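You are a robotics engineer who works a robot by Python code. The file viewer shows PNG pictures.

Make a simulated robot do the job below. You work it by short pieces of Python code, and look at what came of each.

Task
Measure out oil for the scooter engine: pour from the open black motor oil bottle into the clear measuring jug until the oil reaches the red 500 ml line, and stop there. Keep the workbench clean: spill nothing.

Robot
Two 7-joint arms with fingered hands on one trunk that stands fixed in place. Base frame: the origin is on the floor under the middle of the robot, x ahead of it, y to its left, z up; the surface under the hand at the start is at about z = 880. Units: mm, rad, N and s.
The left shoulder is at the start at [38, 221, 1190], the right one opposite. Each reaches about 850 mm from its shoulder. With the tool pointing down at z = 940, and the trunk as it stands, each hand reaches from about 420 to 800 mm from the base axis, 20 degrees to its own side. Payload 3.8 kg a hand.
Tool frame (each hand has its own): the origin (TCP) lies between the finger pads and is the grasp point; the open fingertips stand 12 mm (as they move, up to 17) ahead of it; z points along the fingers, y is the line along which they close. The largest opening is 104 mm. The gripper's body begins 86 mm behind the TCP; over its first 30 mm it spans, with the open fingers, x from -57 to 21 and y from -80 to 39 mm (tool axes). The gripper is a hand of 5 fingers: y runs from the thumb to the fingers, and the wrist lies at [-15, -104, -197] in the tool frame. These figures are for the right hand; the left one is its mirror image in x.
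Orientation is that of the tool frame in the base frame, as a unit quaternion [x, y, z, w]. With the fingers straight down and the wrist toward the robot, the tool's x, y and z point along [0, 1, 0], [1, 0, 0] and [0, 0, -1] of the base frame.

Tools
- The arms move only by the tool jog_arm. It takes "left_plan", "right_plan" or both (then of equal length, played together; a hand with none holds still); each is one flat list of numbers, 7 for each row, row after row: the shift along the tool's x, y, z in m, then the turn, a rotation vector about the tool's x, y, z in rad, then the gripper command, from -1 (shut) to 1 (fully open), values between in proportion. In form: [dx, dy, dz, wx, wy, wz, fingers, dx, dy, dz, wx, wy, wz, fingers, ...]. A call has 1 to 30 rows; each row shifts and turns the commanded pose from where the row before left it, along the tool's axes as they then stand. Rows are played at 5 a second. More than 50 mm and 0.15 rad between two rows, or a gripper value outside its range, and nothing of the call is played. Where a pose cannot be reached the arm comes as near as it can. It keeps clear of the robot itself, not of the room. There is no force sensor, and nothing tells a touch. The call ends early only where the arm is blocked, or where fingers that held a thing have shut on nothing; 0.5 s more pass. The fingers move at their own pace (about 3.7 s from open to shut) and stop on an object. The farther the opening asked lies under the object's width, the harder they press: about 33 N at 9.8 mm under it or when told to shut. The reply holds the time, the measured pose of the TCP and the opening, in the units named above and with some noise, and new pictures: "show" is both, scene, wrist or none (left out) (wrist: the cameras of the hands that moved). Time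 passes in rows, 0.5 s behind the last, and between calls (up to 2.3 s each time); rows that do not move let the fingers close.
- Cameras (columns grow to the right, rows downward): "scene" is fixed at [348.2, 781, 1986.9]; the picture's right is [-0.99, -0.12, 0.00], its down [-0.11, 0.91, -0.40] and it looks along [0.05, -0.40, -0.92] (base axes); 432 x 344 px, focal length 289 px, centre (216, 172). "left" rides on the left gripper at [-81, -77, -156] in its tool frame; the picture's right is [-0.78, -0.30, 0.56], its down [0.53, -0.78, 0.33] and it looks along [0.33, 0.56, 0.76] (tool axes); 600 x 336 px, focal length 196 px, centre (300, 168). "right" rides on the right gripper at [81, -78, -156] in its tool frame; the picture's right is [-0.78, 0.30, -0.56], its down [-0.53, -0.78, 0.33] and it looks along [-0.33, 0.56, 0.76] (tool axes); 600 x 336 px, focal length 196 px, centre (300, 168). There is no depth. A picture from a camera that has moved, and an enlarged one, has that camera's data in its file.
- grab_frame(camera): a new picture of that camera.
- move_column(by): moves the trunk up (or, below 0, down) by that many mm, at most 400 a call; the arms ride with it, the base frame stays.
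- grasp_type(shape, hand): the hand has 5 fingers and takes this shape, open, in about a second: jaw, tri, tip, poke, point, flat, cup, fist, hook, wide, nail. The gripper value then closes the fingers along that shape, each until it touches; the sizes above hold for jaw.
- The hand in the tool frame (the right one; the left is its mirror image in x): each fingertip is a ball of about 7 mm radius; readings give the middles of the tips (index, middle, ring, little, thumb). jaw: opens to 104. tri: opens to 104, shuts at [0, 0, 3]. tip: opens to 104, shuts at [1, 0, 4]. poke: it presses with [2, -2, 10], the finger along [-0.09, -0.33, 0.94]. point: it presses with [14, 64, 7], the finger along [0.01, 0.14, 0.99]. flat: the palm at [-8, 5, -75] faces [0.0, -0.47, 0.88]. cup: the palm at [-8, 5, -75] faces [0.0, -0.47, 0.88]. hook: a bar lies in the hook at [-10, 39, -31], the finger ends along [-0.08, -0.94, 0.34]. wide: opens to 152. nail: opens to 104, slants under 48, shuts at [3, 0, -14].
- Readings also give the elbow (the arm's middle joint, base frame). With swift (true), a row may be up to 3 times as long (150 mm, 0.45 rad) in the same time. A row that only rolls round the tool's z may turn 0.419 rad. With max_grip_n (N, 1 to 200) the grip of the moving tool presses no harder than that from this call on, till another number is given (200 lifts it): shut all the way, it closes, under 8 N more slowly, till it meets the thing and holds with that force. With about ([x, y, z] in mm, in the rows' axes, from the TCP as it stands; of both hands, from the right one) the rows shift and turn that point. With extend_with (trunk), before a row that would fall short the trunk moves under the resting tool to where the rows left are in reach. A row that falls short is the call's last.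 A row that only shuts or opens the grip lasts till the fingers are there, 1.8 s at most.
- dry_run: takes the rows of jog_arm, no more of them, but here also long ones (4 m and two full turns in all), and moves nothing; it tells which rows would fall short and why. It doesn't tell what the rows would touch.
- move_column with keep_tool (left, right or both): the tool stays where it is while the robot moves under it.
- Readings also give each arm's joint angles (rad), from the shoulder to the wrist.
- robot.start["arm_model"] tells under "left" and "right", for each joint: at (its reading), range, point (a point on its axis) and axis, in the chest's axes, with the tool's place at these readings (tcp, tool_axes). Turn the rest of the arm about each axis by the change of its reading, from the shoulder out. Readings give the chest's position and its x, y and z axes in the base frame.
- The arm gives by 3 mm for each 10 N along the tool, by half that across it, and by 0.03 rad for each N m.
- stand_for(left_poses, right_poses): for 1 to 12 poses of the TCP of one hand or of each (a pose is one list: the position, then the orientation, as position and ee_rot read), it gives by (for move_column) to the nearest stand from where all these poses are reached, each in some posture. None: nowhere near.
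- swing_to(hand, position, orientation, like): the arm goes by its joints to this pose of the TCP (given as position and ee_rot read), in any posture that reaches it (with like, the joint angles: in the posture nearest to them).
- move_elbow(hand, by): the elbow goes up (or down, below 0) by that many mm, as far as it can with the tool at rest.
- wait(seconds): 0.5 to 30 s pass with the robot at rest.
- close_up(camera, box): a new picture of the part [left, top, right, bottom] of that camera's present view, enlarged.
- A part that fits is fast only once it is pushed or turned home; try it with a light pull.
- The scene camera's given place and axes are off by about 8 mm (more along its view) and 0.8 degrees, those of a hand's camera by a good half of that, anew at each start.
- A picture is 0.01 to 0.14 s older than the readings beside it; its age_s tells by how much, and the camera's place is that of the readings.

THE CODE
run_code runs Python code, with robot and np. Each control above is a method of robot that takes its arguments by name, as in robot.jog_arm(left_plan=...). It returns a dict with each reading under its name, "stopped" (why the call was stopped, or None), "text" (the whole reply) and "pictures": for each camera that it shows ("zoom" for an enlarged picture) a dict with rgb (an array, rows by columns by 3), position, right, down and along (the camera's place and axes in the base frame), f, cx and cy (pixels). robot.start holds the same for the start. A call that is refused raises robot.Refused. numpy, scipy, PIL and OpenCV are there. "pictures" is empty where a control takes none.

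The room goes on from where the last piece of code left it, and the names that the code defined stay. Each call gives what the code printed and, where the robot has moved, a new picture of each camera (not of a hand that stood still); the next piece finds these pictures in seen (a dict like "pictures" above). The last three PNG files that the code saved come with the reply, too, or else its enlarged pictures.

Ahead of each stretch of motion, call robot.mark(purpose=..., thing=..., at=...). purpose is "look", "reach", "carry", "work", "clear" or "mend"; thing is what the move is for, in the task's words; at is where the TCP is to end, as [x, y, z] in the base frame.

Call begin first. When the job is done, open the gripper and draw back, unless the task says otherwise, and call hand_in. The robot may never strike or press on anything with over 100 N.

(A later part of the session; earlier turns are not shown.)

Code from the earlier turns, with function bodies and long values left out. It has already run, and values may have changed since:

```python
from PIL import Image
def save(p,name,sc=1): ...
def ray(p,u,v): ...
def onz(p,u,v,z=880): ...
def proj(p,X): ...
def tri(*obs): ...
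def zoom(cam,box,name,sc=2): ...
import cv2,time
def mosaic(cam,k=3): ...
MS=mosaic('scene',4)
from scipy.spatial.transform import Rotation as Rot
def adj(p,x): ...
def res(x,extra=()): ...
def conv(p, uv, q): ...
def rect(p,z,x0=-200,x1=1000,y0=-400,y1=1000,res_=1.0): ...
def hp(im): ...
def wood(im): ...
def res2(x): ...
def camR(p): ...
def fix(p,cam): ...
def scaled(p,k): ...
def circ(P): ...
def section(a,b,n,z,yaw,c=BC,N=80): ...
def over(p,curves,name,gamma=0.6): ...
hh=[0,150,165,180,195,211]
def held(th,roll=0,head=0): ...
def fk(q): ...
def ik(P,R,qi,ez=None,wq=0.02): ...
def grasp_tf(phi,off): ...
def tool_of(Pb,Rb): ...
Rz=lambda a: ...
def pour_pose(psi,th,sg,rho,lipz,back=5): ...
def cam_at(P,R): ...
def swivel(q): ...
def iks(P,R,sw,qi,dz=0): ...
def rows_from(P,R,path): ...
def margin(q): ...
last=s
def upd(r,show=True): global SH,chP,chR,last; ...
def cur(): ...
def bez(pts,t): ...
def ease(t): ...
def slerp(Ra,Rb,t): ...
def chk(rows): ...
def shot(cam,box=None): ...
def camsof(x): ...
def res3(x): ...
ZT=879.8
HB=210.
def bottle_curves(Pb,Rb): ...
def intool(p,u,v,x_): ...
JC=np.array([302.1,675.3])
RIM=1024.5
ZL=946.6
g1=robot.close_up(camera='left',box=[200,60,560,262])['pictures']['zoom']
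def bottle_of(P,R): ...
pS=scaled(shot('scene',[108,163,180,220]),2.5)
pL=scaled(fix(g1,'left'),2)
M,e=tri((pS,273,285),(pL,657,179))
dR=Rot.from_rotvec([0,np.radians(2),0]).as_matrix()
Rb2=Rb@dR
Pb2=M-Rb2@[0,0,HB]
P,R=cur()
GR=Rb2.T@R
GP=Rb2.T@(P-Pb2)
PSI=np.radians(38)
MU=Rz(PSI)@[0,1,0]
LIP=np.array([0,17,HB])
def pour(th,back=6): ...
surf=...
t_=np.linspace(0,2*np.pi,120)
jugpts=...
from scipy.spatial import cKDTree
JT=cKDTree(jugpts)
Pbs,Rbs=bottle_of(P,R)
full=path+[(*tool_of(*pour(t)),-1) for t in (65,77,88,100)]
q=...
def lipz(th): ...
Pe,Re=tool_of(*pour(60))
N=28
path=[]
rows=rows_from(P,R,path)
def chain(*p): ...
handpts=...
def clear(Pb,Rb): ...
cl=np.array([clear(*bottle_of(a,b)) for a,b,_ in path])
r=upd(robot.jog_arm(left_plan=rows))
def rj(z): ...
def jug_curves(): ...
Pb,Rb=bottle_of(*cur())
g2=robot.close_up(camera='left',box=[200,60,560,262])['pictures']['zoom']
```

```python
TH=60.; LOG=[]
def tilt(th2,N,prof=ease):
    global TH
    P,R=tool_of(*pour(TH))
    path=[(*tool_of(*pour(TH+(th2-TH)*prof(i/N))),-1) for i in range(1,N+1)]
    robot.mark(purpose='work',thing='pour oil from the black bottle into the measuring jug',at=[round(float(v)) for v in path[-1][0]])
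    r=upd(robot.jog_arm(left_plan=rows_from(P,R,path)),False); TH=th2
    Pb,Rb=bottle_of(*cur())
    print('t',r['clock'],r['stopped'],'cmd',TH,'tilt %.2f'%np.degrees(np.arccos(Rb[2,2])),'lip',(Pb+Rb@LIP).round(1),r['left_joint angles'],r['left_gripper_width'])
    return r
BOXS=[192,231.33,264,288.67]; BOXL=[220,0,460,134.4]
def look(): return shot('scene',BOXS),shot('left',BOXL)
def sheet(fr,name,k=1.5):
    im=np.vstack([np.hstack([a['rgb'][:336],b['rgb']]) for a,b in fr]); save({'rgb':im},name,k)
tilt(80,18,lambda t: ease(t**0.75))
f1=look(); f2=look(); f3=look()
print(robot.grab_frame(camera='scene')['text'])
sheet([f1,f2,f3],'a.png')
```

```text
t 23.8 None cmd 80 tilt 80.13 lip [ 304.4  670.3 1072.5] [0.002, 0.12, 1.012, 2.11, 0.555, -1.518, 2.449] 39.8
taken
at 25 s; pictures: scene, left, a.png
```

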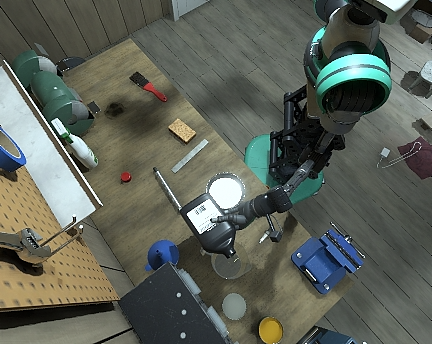

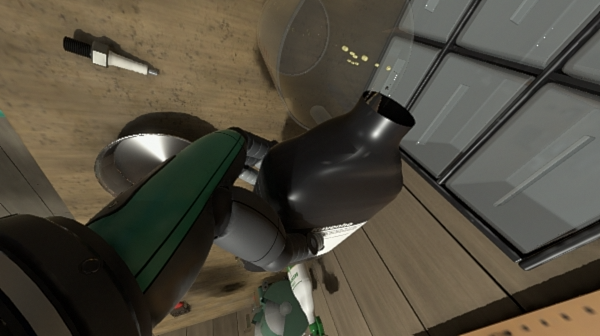

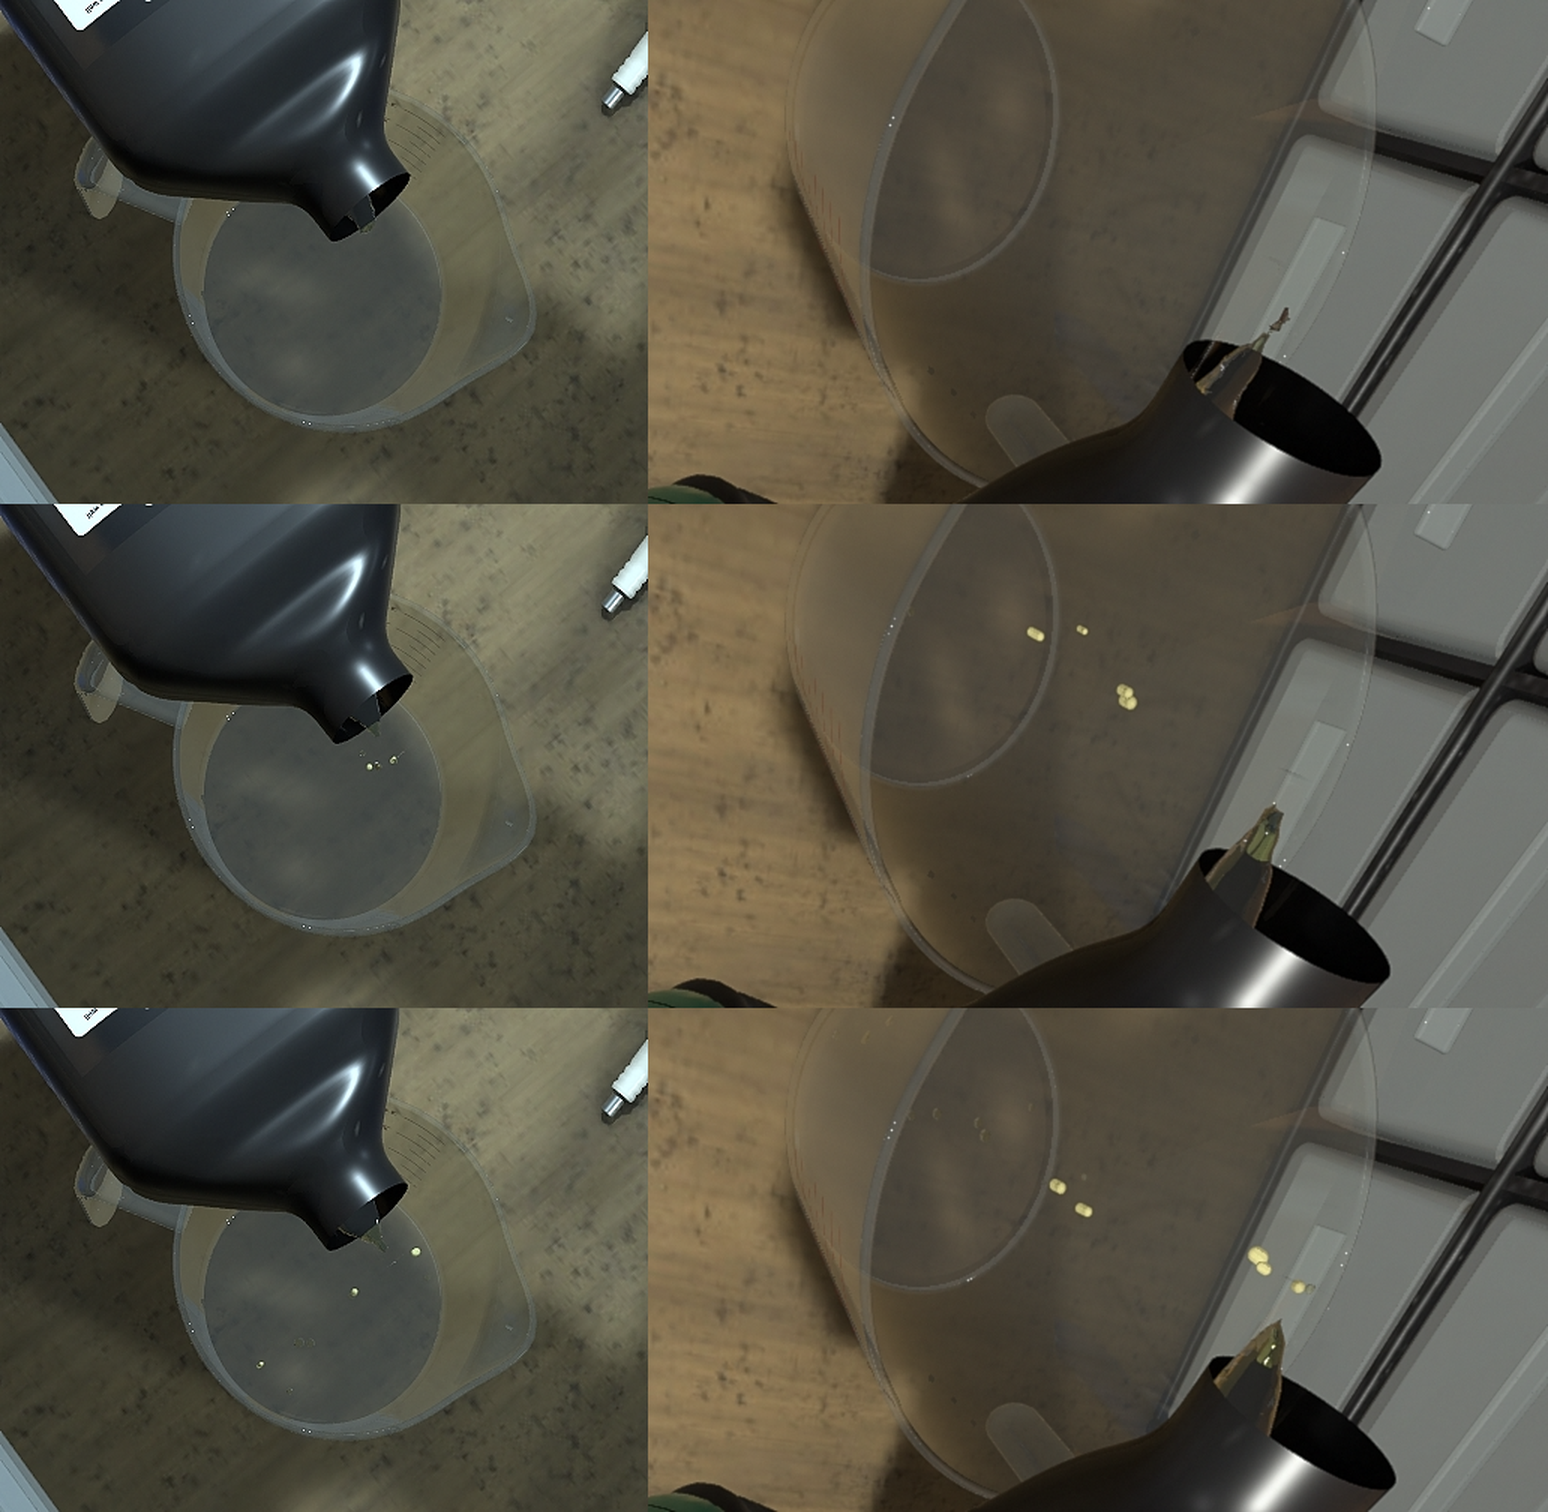

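```python
g3=robot.close_up(camera='left',box=[200,60,560,262]); print({k:v for k,v in g3.items() if k!='pictures'}); g3=g3['pictures']['zoom']
Image.fromarray(np.vstack([g2['rgb'],g3['rgb']])).resize((1200,1344)).save('a.png')
Pb,Rb=bottle_of(*cur())
over(scaled(shot('scene',[170,195,278,281]),2.5),bottle_curves(Pb,Rb)+jug_curves(),'b.png',0.7)
f4=look(); sheet([f3,f4],'c.png'); print(last['left_fingertips'])
```

```text
{'stopped': None, 'text': '1.66 times; it has an f, cx and cy of its own', '1.66 times; it has an f, cx and cy of its own': ''}
[[-7.4, 30.7, 3.8], [10.1, 31.0, 5.1], [26.9, 30.9, 0.2], [42.9, 23.6, -11.9], [-0.6, -33.6, 1.8]]
at 29 s; pictures: a.png, b.png, c.png
```

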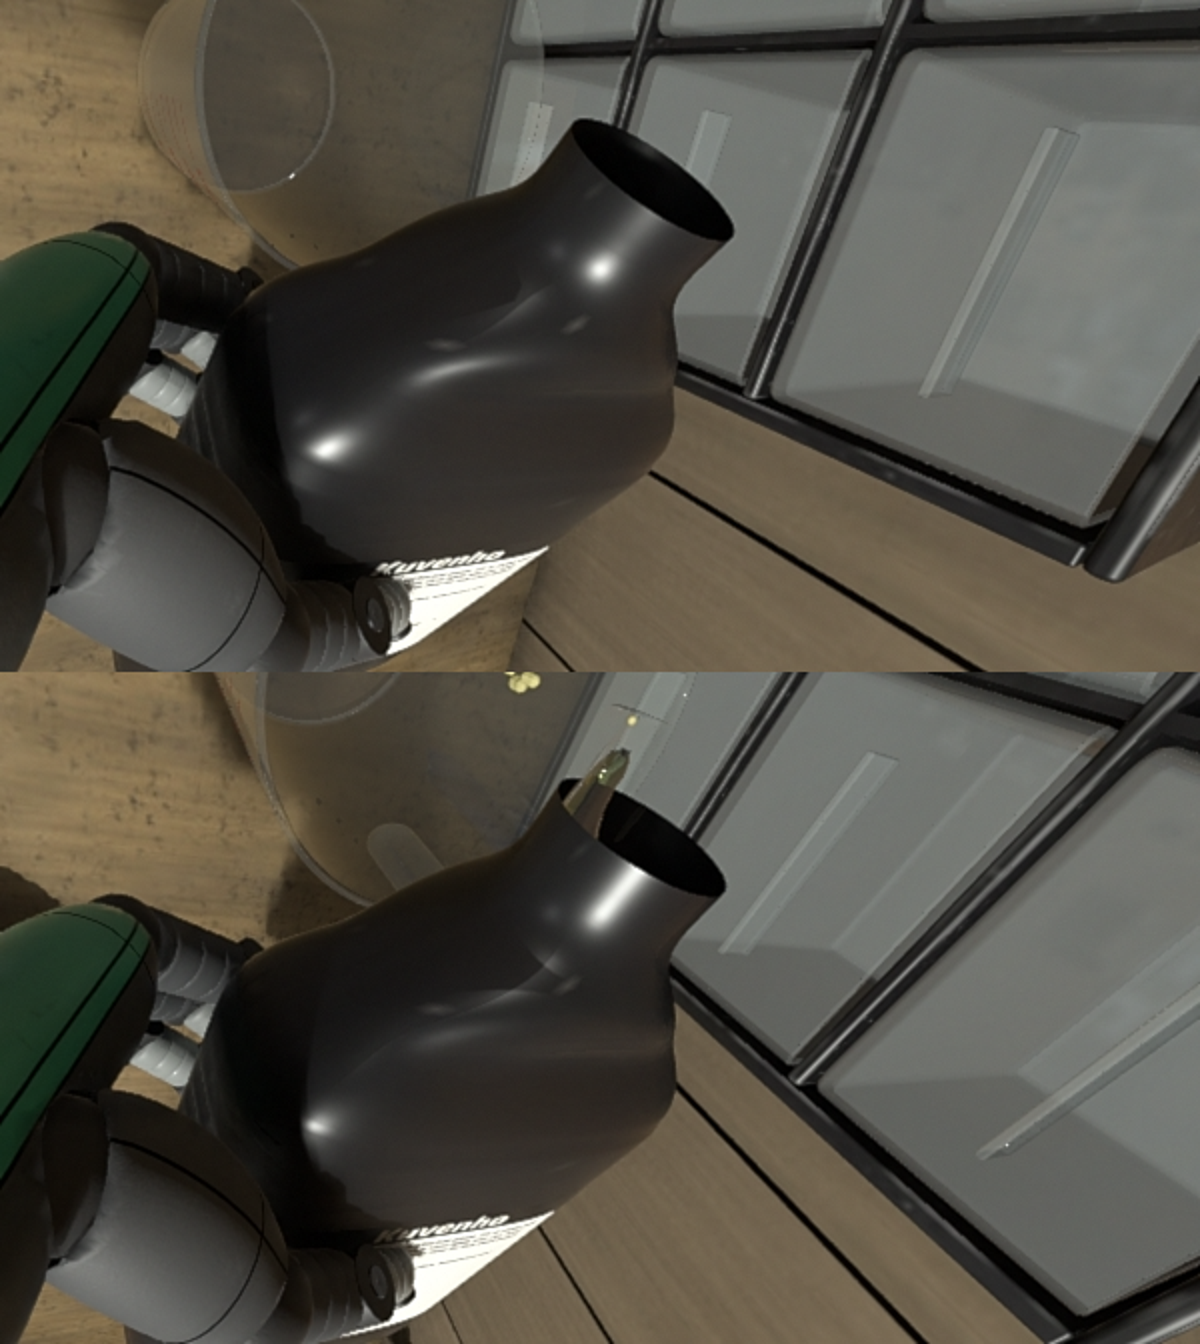

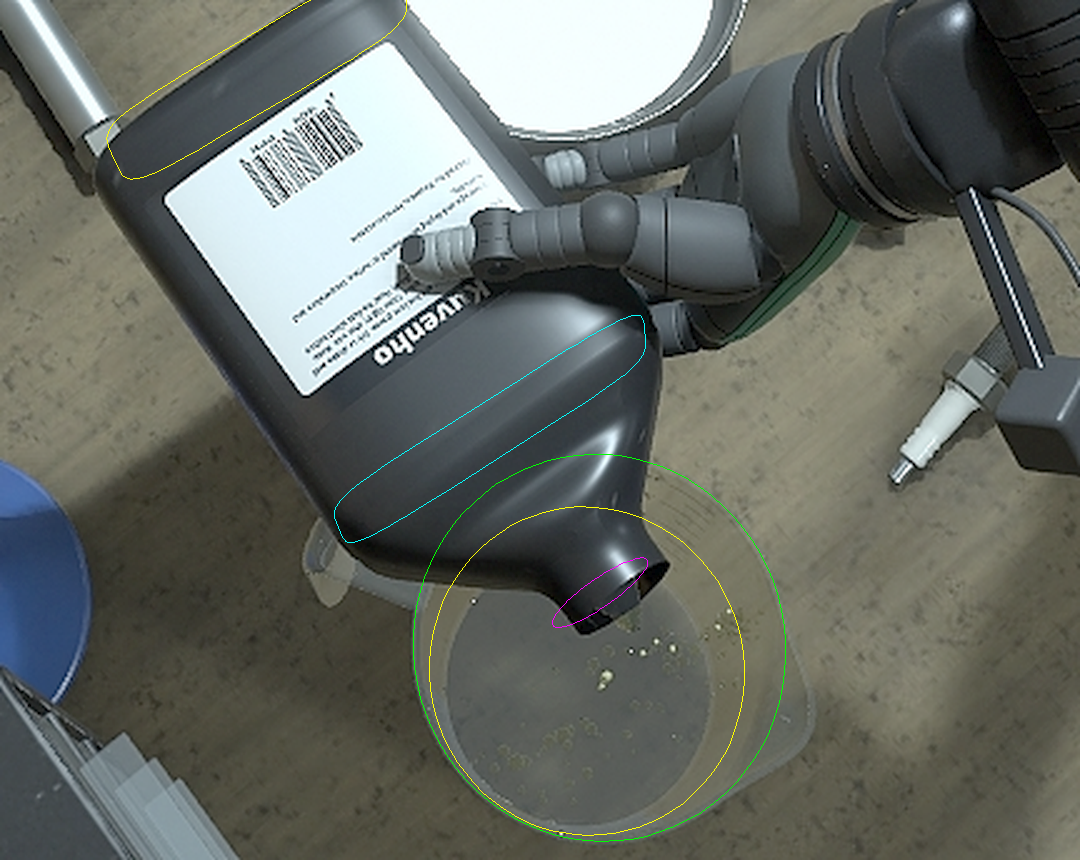

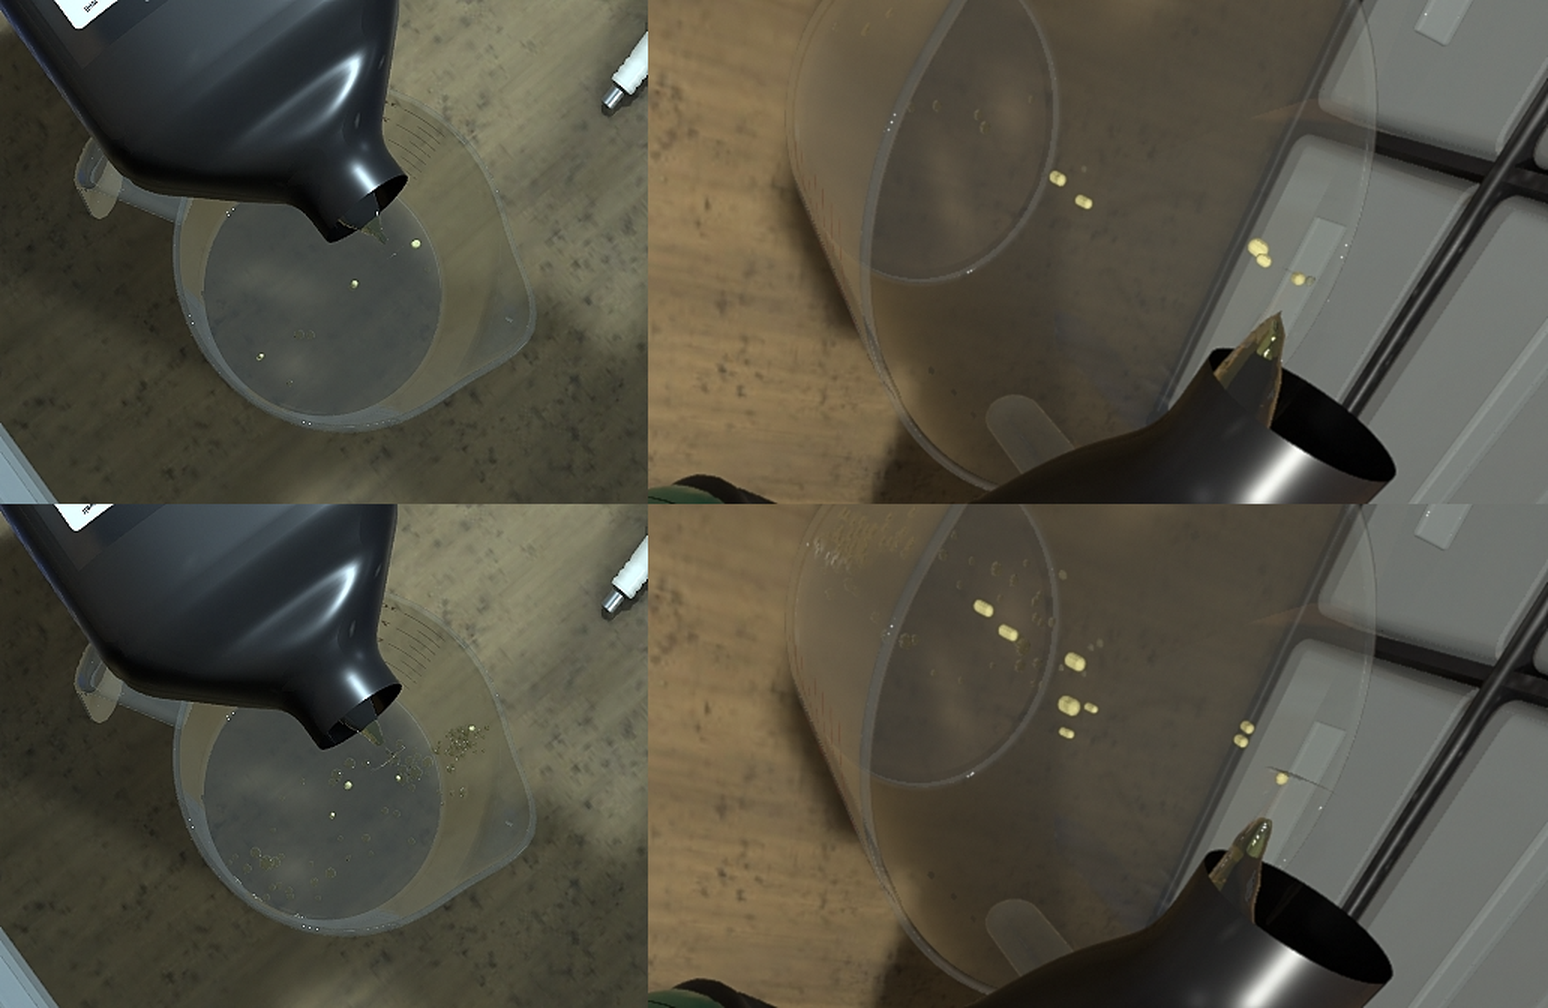

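```python
def lipz(th): return np.interp(th,[45,60,70,77,80,85,90,100],[1140,1112,1091,1078,1074.7,1059,1053,1050])
WV=Rz(PSI)@[1,0,0]
def pour(th):
    Rb=Rz(PSI)@Rot.from_rotvec([-np.radians(th),0,0]).as_matrix()
    return np.r_[JC,lipz(th)]-np.interp(th,[80,85],[6,15])*MU+np.interp(th,[80,85],[0,4])*WV-Rb@LIP,Rb
print(clear(*pour(85)),clear(*pour(90)),clear(*pour(95)))
r=tilt(85,10); print(r['left_fingertips'])
fr=[look() for i in range(3)]
sheet(fr,'a.png')
Pb,Rb=bottle_of(*cur())
over(scaled(shot('scene',[170,195,278,281]),2.5),bottle_curves(Pb,Rb)+jug_curves(),'b.png',0.7)
```

```text
[ 20.  33. 127. 150.] [ 18.  35. 127. 163.] [ 21.  38. 127. 165.]
t 31.6 None cmd 85 tilt 85.19 lip [ 312.9  666.3 1058. ] [0.016, 0.105, 1.021, 2.079, 0.609, -1.496, 2.466] 39.8
[[-7.4, 30.7, 3.8], [10.1, 31.0, 5.1], [26.9, 30.9, 0.2], [42.9, 23.6, -11.9], [-2.1, -33.5, 2.8]]
at 34 s; pictures: scene, left, a.png, b.png
```

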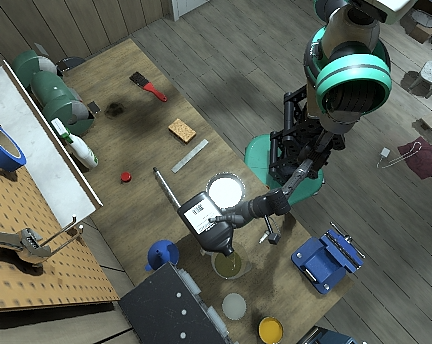

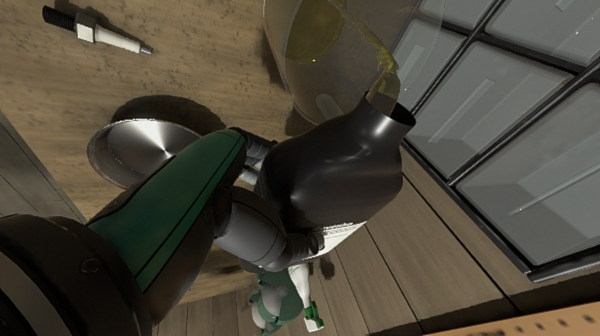

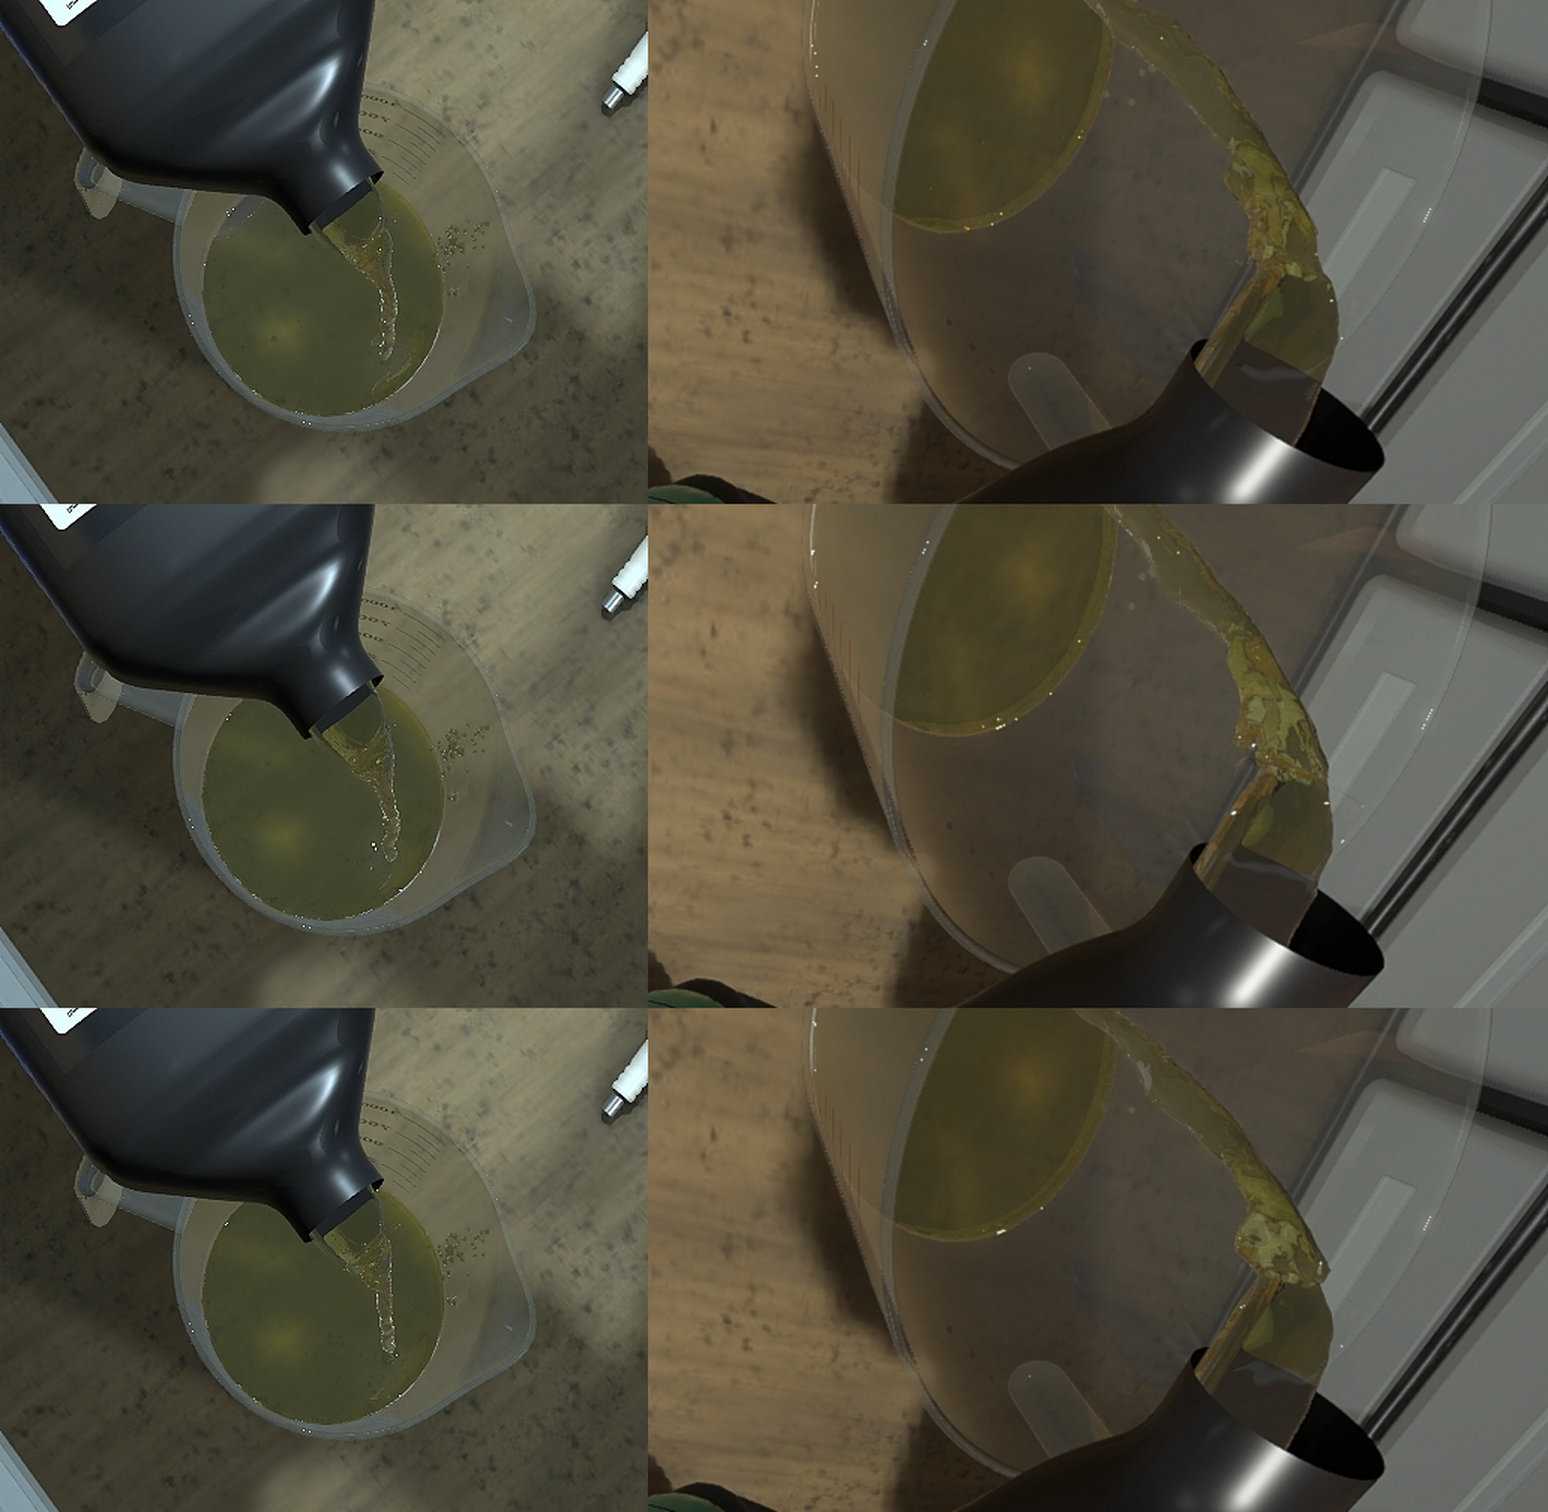

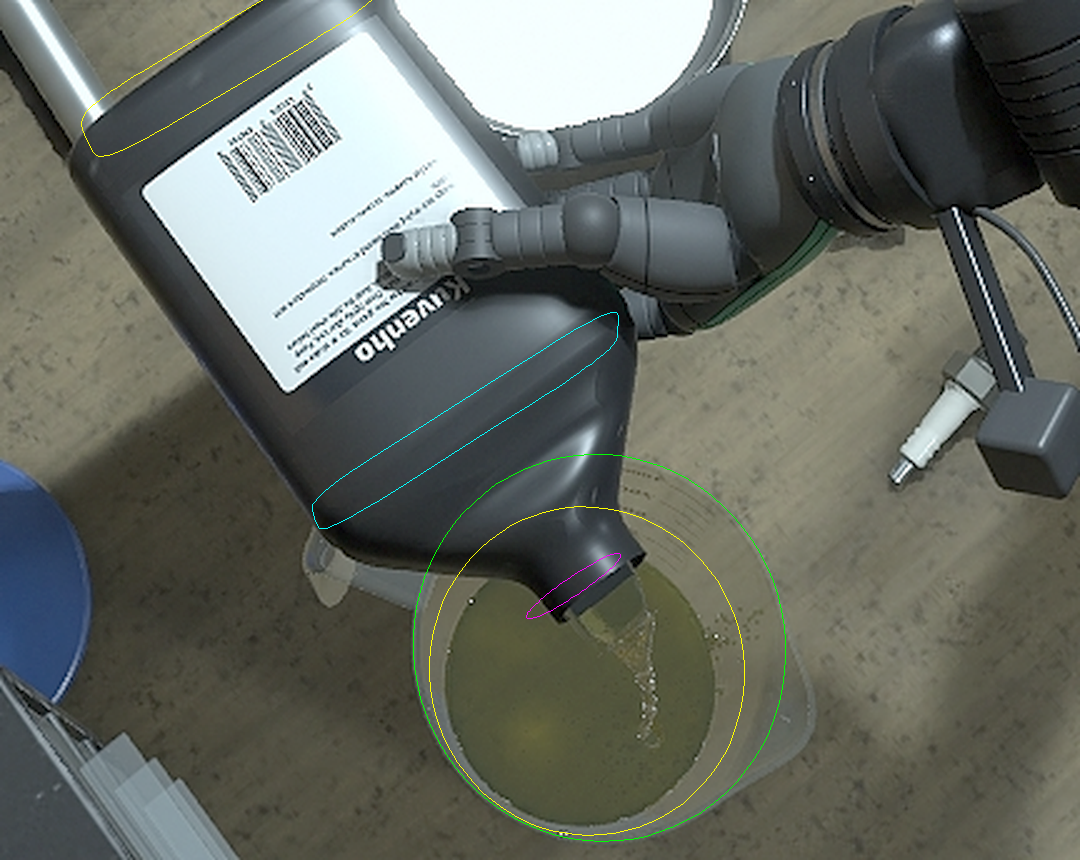

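```python
from scipy.ndimage import map_coordinates,gaussian_filter1d
ZF=882.8
def rin(z): return np.interp(z,[ZF,RIM],[48.0,58.2])
zs_=np.arange(ZF,1020,0.1); Vs=np.cumsum(np.pi*rin(zs_)**2*0.1)/1000
def vol(z): return float(np.interp(z,zs_,Vs))
print(vol(916.5),vol(ZL))
def wallmap(p,az,zs):
    A,Z=np.meshgrid(np.radians(az),zs); X=np.stack([JC[0]+rin(Z)*np.cos(A),JC[1]+rin(Z)*np.sin(A),Z],-1)
    uv=(proj(p,X)-0.5).astype(np.float32); return cv2.remap(p['rgb'].astype(np.float32),uv[...,0],uv[...,1],cv2.INTER_LINEAR,borderMode=cv2.BORDER_REPLICATE)
def level(p,az,sg=1.0):
    zs=np.arange(878,985,0.25); m=np.log(wallmap(p,az,zs)+4); y=2*m[...,1]-m[...,0]-m[...,2]
    d=-gaussian_filter1d(gaussian_filter1d(y,sg*4,axis=0,order=1),1.5,axis=1); z=zs[d.argmax(0)]
    return float(np.median(z)),float(np.median(abs(z-np.median(z))))
AZS=np.arange(195,240,1.); AZL=np.arange(-15,25,1.)
BOXL=[235,0,455,123.2]
def meas(f):
    a=level(f[0],AZS,2);b=level(f[1],AZL); print('scene z %.1f (%.1f) %.0f ml | left z %.1f (%.1f) %.0f ml'%(*a,vol(a[0]),*b,vol(b[0]))); return a[0],b[0]
for f in fr: meas(f)
f5=look(); zS,zLf=meas(f5)
def ring(z,r_=None): r_=r_ or rin(z); return section(r_,r_,2,z,0,c=JC,N=200)
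over(scaled(f5[1],2),[ring(zLf),ring(ZL),ring(RIM),ring(ZF)],'a.png',0.7); over(scaled(f5[0],2.5),[ring(zS),ring(ZL)],'b.png',0.7)
```

```text
257.22501123596936 508.18833442966576
scene z 889.8 (0.2) 52 ml | left z 888.5 (1.0) 42 ml
scene z 889.8 (0.2) 52 ml | left z 889.8 (1.4) 52 ml
scene z 891.0 (0.2) 61 ml | left z 890.9 (0.9) 60 ml
scene z 898.5 (0.2) 117 ml | left z 899.2 (1.0) 123 ml
at 36 s; pictures: a.png, b.png
```

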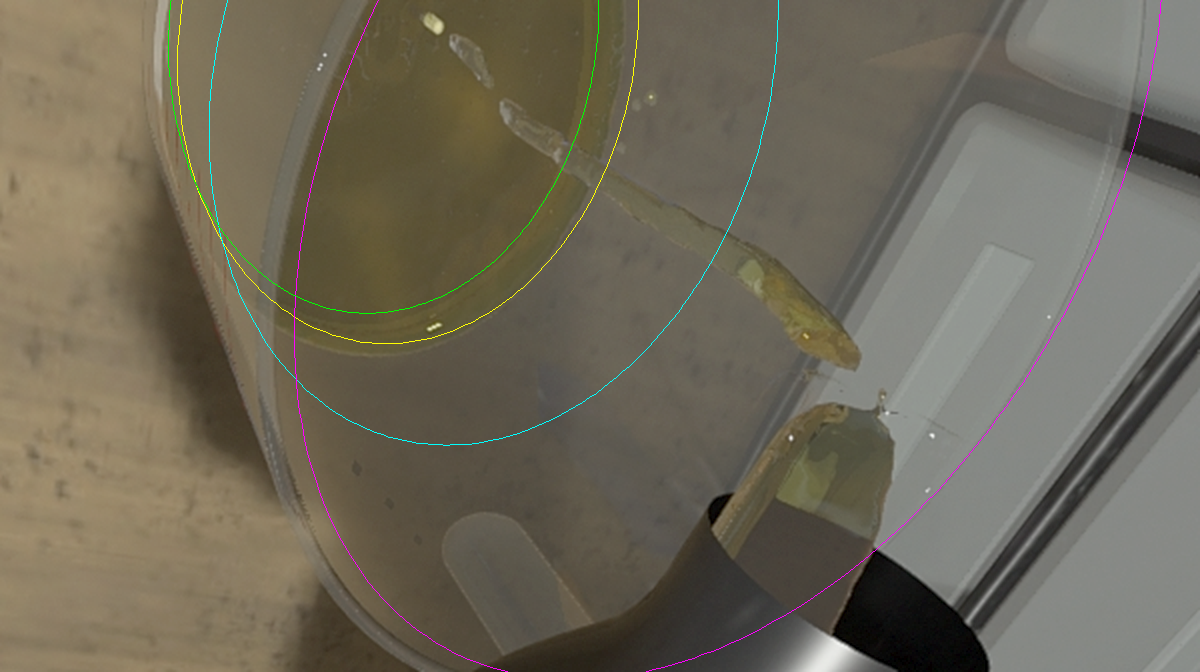

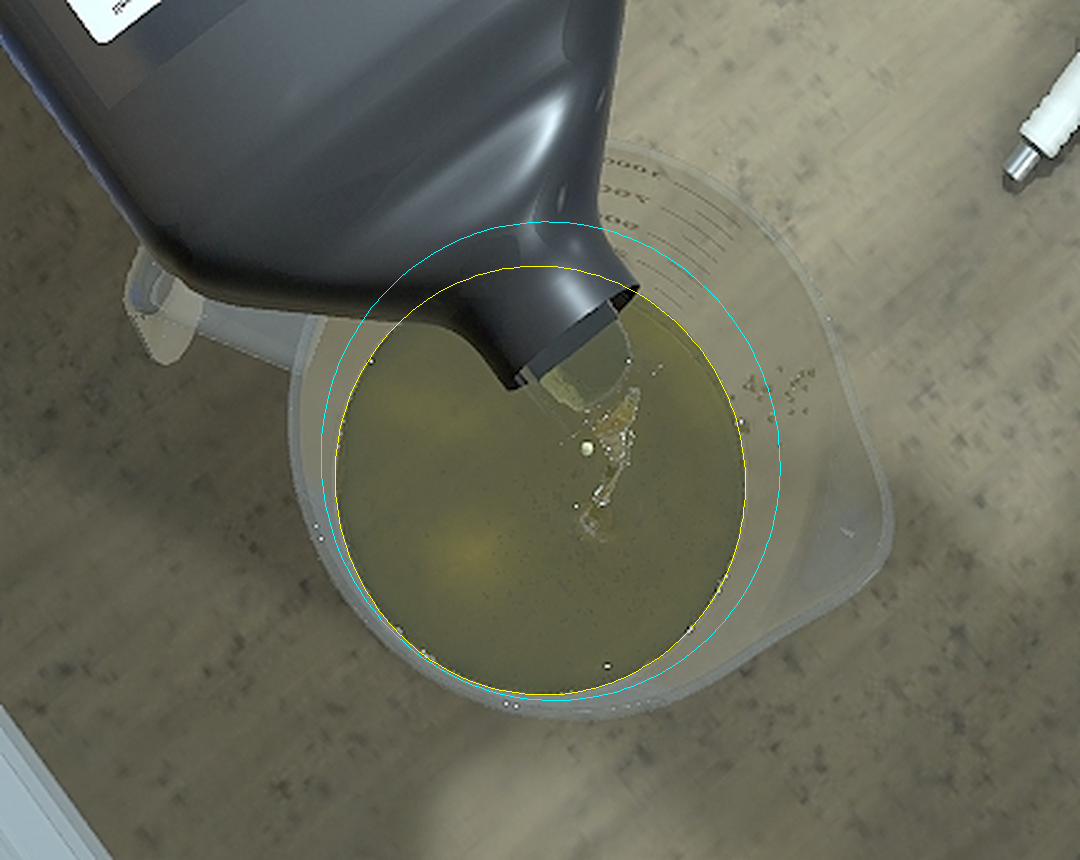

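```python
lin=lambda t:t
FR=[]
r=tilt(86.5,6,lin)
while True:
    f=look(); FR.append(f); zS,zLf=meas(f); LOG.append((last['clock'],TH,zS,zLf))
    if vol(zS)>280 or TH>=92: break
    tilt(TH+1,7,lin)
print(last['left_fingertips'])
over(scaled(f[1],2),[ring(zLf),ring(ZL),ring(RIM),ring(ZF)],'a.png',0.7); over(scaled(f[0],2.5),[ring(ZL)],'b.png',0.7)
```

```text
t 37.8 None cmd 86.5 tilt 86.45 lip [ 313.   663.8 1056. ] [0.023, 0.103, 1.03, 2.073, 0.623, -1.503, 2.47] 39.8
scene z 901.5 (0.5) 140 ml | left z 903.6 (0.8) 156 ml
t 39.7 None cmd 87.5 tilt 87.62 lip [ 312.9  664.3 1055. ] [0.028, 0.101, 1.038, 2.07, 0.639, -1.506, 2.471] 39.8
scene z 906.0 (0.2) 175 ml | left z 906.2 (0.8) 177 ml
t 42.1 None cmd 88.5 tilt 88.78 lip [ 313.7  664.7 1052.9] [0.033, 0.101, 1.047, 2.059, 0.658, -1.511, 2.468] 39.8
scene z 912.2 (0.2) 223 ml | left z 913.5 (0.5) 233 ml
t 44.0 None cmd 89.5 tilt 89.66 lip [ 313.8  663.8 1051.7] [0.037, 0.094, 1.054, 2.061, 0.67, -1.508, 2.466] 39.8
scene z 918.0 (0.2) 269 ml | left z 918.5 (1.1) 273 ml
t 46.1 None cmd 90.5 tilt 90.97 lip [ 313.2  664.1 1052.6] [0.045, 0.098, 1.065, 2.054, 0.686, -1.517, 2.471] 39.7
scene z 923.2 (0.5) 312 ml | left z 924.0 (0.5) 318 ml
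[[-7.4, 30.7, 3.8], [10.1, 31.0, 5.1], [26.9, 30.9, 0.2], [42.9, 23.6, -11.9], [-2.1, -33.5, 2.8]]
at 47 s; pictures: scene, left, a.png, b.png
```

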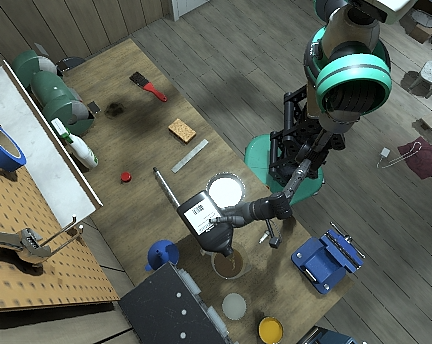

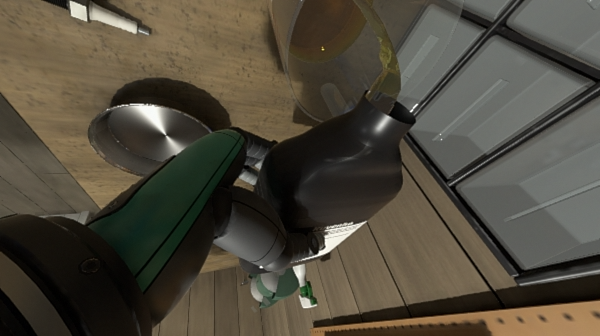

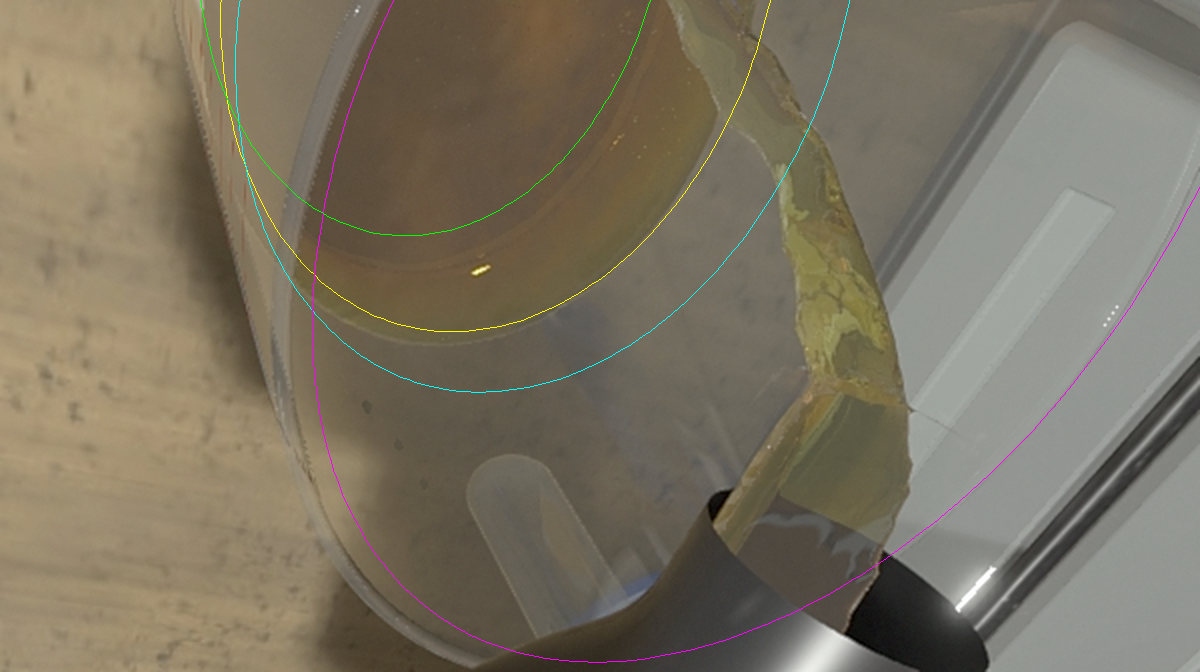

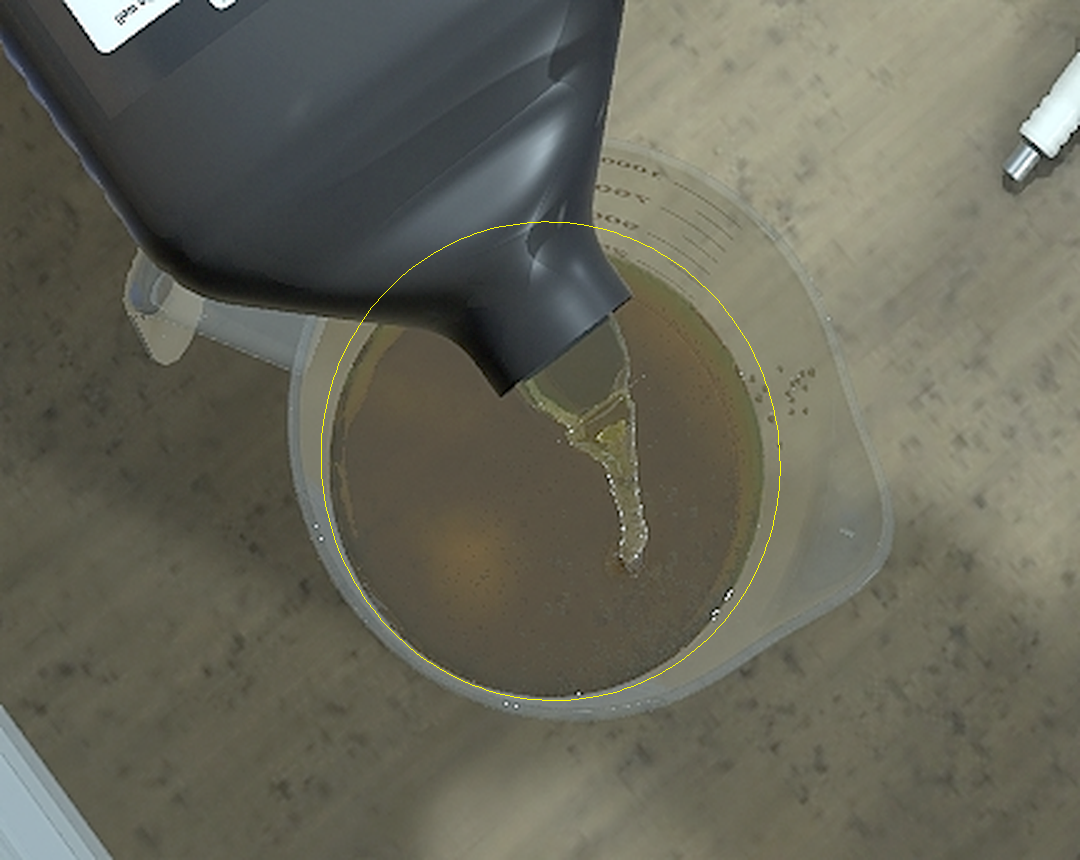

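```python
def polar(p,z,az,rs):
    A,Rr_=np.meshgrid(np.radians(az),rs); X=np.stack([JC[0]+Rr_*np.cos(A),JC[1]+Rr_*np.sin(A),np.full_like(A,z)],-1)
    uv=(proj(p,X)-0.5).astype(np.float32); return cv2.remap(p['rgb'],uv[...,0],uv[...,1],cv2.INTER_CUBIC)
full=fix(seen['left'],'left')
cS_=fix(MS,'scene')
def match_pose(p,ref=cS_,show=None,x0=0,x1=620,y0=330,y1=850,w=20,sr=14):
    A=rect(ref,ZT,x0,x1,y0,y1); B=rect(p,ZT,x0,x1,y0,y1); GA,GB=hp(A),hp(B); out=[]
    for y in range(w+sr,y1-y0-w-sr,20):
        for x in range(w+sr,x1-x0-w-sr,20):
            if not(wood(A[y-w:y+w,x-w:x+w]) and wood(B[y-w:y+w,x-w:x+w])): continue
            m=cv2.matchTemplate(GB[y-w-sr:y+w+sr,x-w-sr:x+w+sr],GA[y-w:y+w,x-w:x+w],cv2.TM_CCOEFF_NORMED)
            _,mx,_,(a,b)=cv2.minMaxLoc(m)
            if mx>0.55 and 0<a<2*sr and 0<b<2*sr:
                da=0.5*(m[b,a-1]-m[b,a+1])/(m[b,a-1]-2*mx+m[b,a+1]); db=0.5*(m[b-1,a]-m[b+1,a])/(m[b-1,a]-2*mx+m[b+1,a])
                out.append(([x+x0,y+y0,ZT],proj(p,[x+x0+a-sr+da,y+y0+b-sr+db,ZT]),(a-sr+da,b-sr+db)))
    return out
mt=match_pose(full); print(len(mt),np.mean([m[2] for m in mt],0),np.std([m[2] for m in mt],0),np.min([m[0] for m in mt],0),np.max([m[0] for m in mt],0))
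print(full['position'],FR[-1][1]['position'])
def boost(im,k=2.5):
    im=im.astype(float); return np.clip((im-np.median(im[im>0]))*k+128,0,255).astype(np.uint8)
save({'rgb':boost(f5[1]['rgb'])},'a.png',3); save({'rgb':boost(FR[-1][1]['rgb'])},'b.png',3); save({'rgb':boost(f1[1]['rgb'])},'c.png',3)
```

```text
34 [ 0.448 -3.667] [0.285 0.244] [214.  404.  879.8] [434.  584.  879.8]
[ 210.267  625.405 1148.639] [ 210.167  625.404 1148.539]
at 47 s; pictures: a.png, b.png, c.png
```

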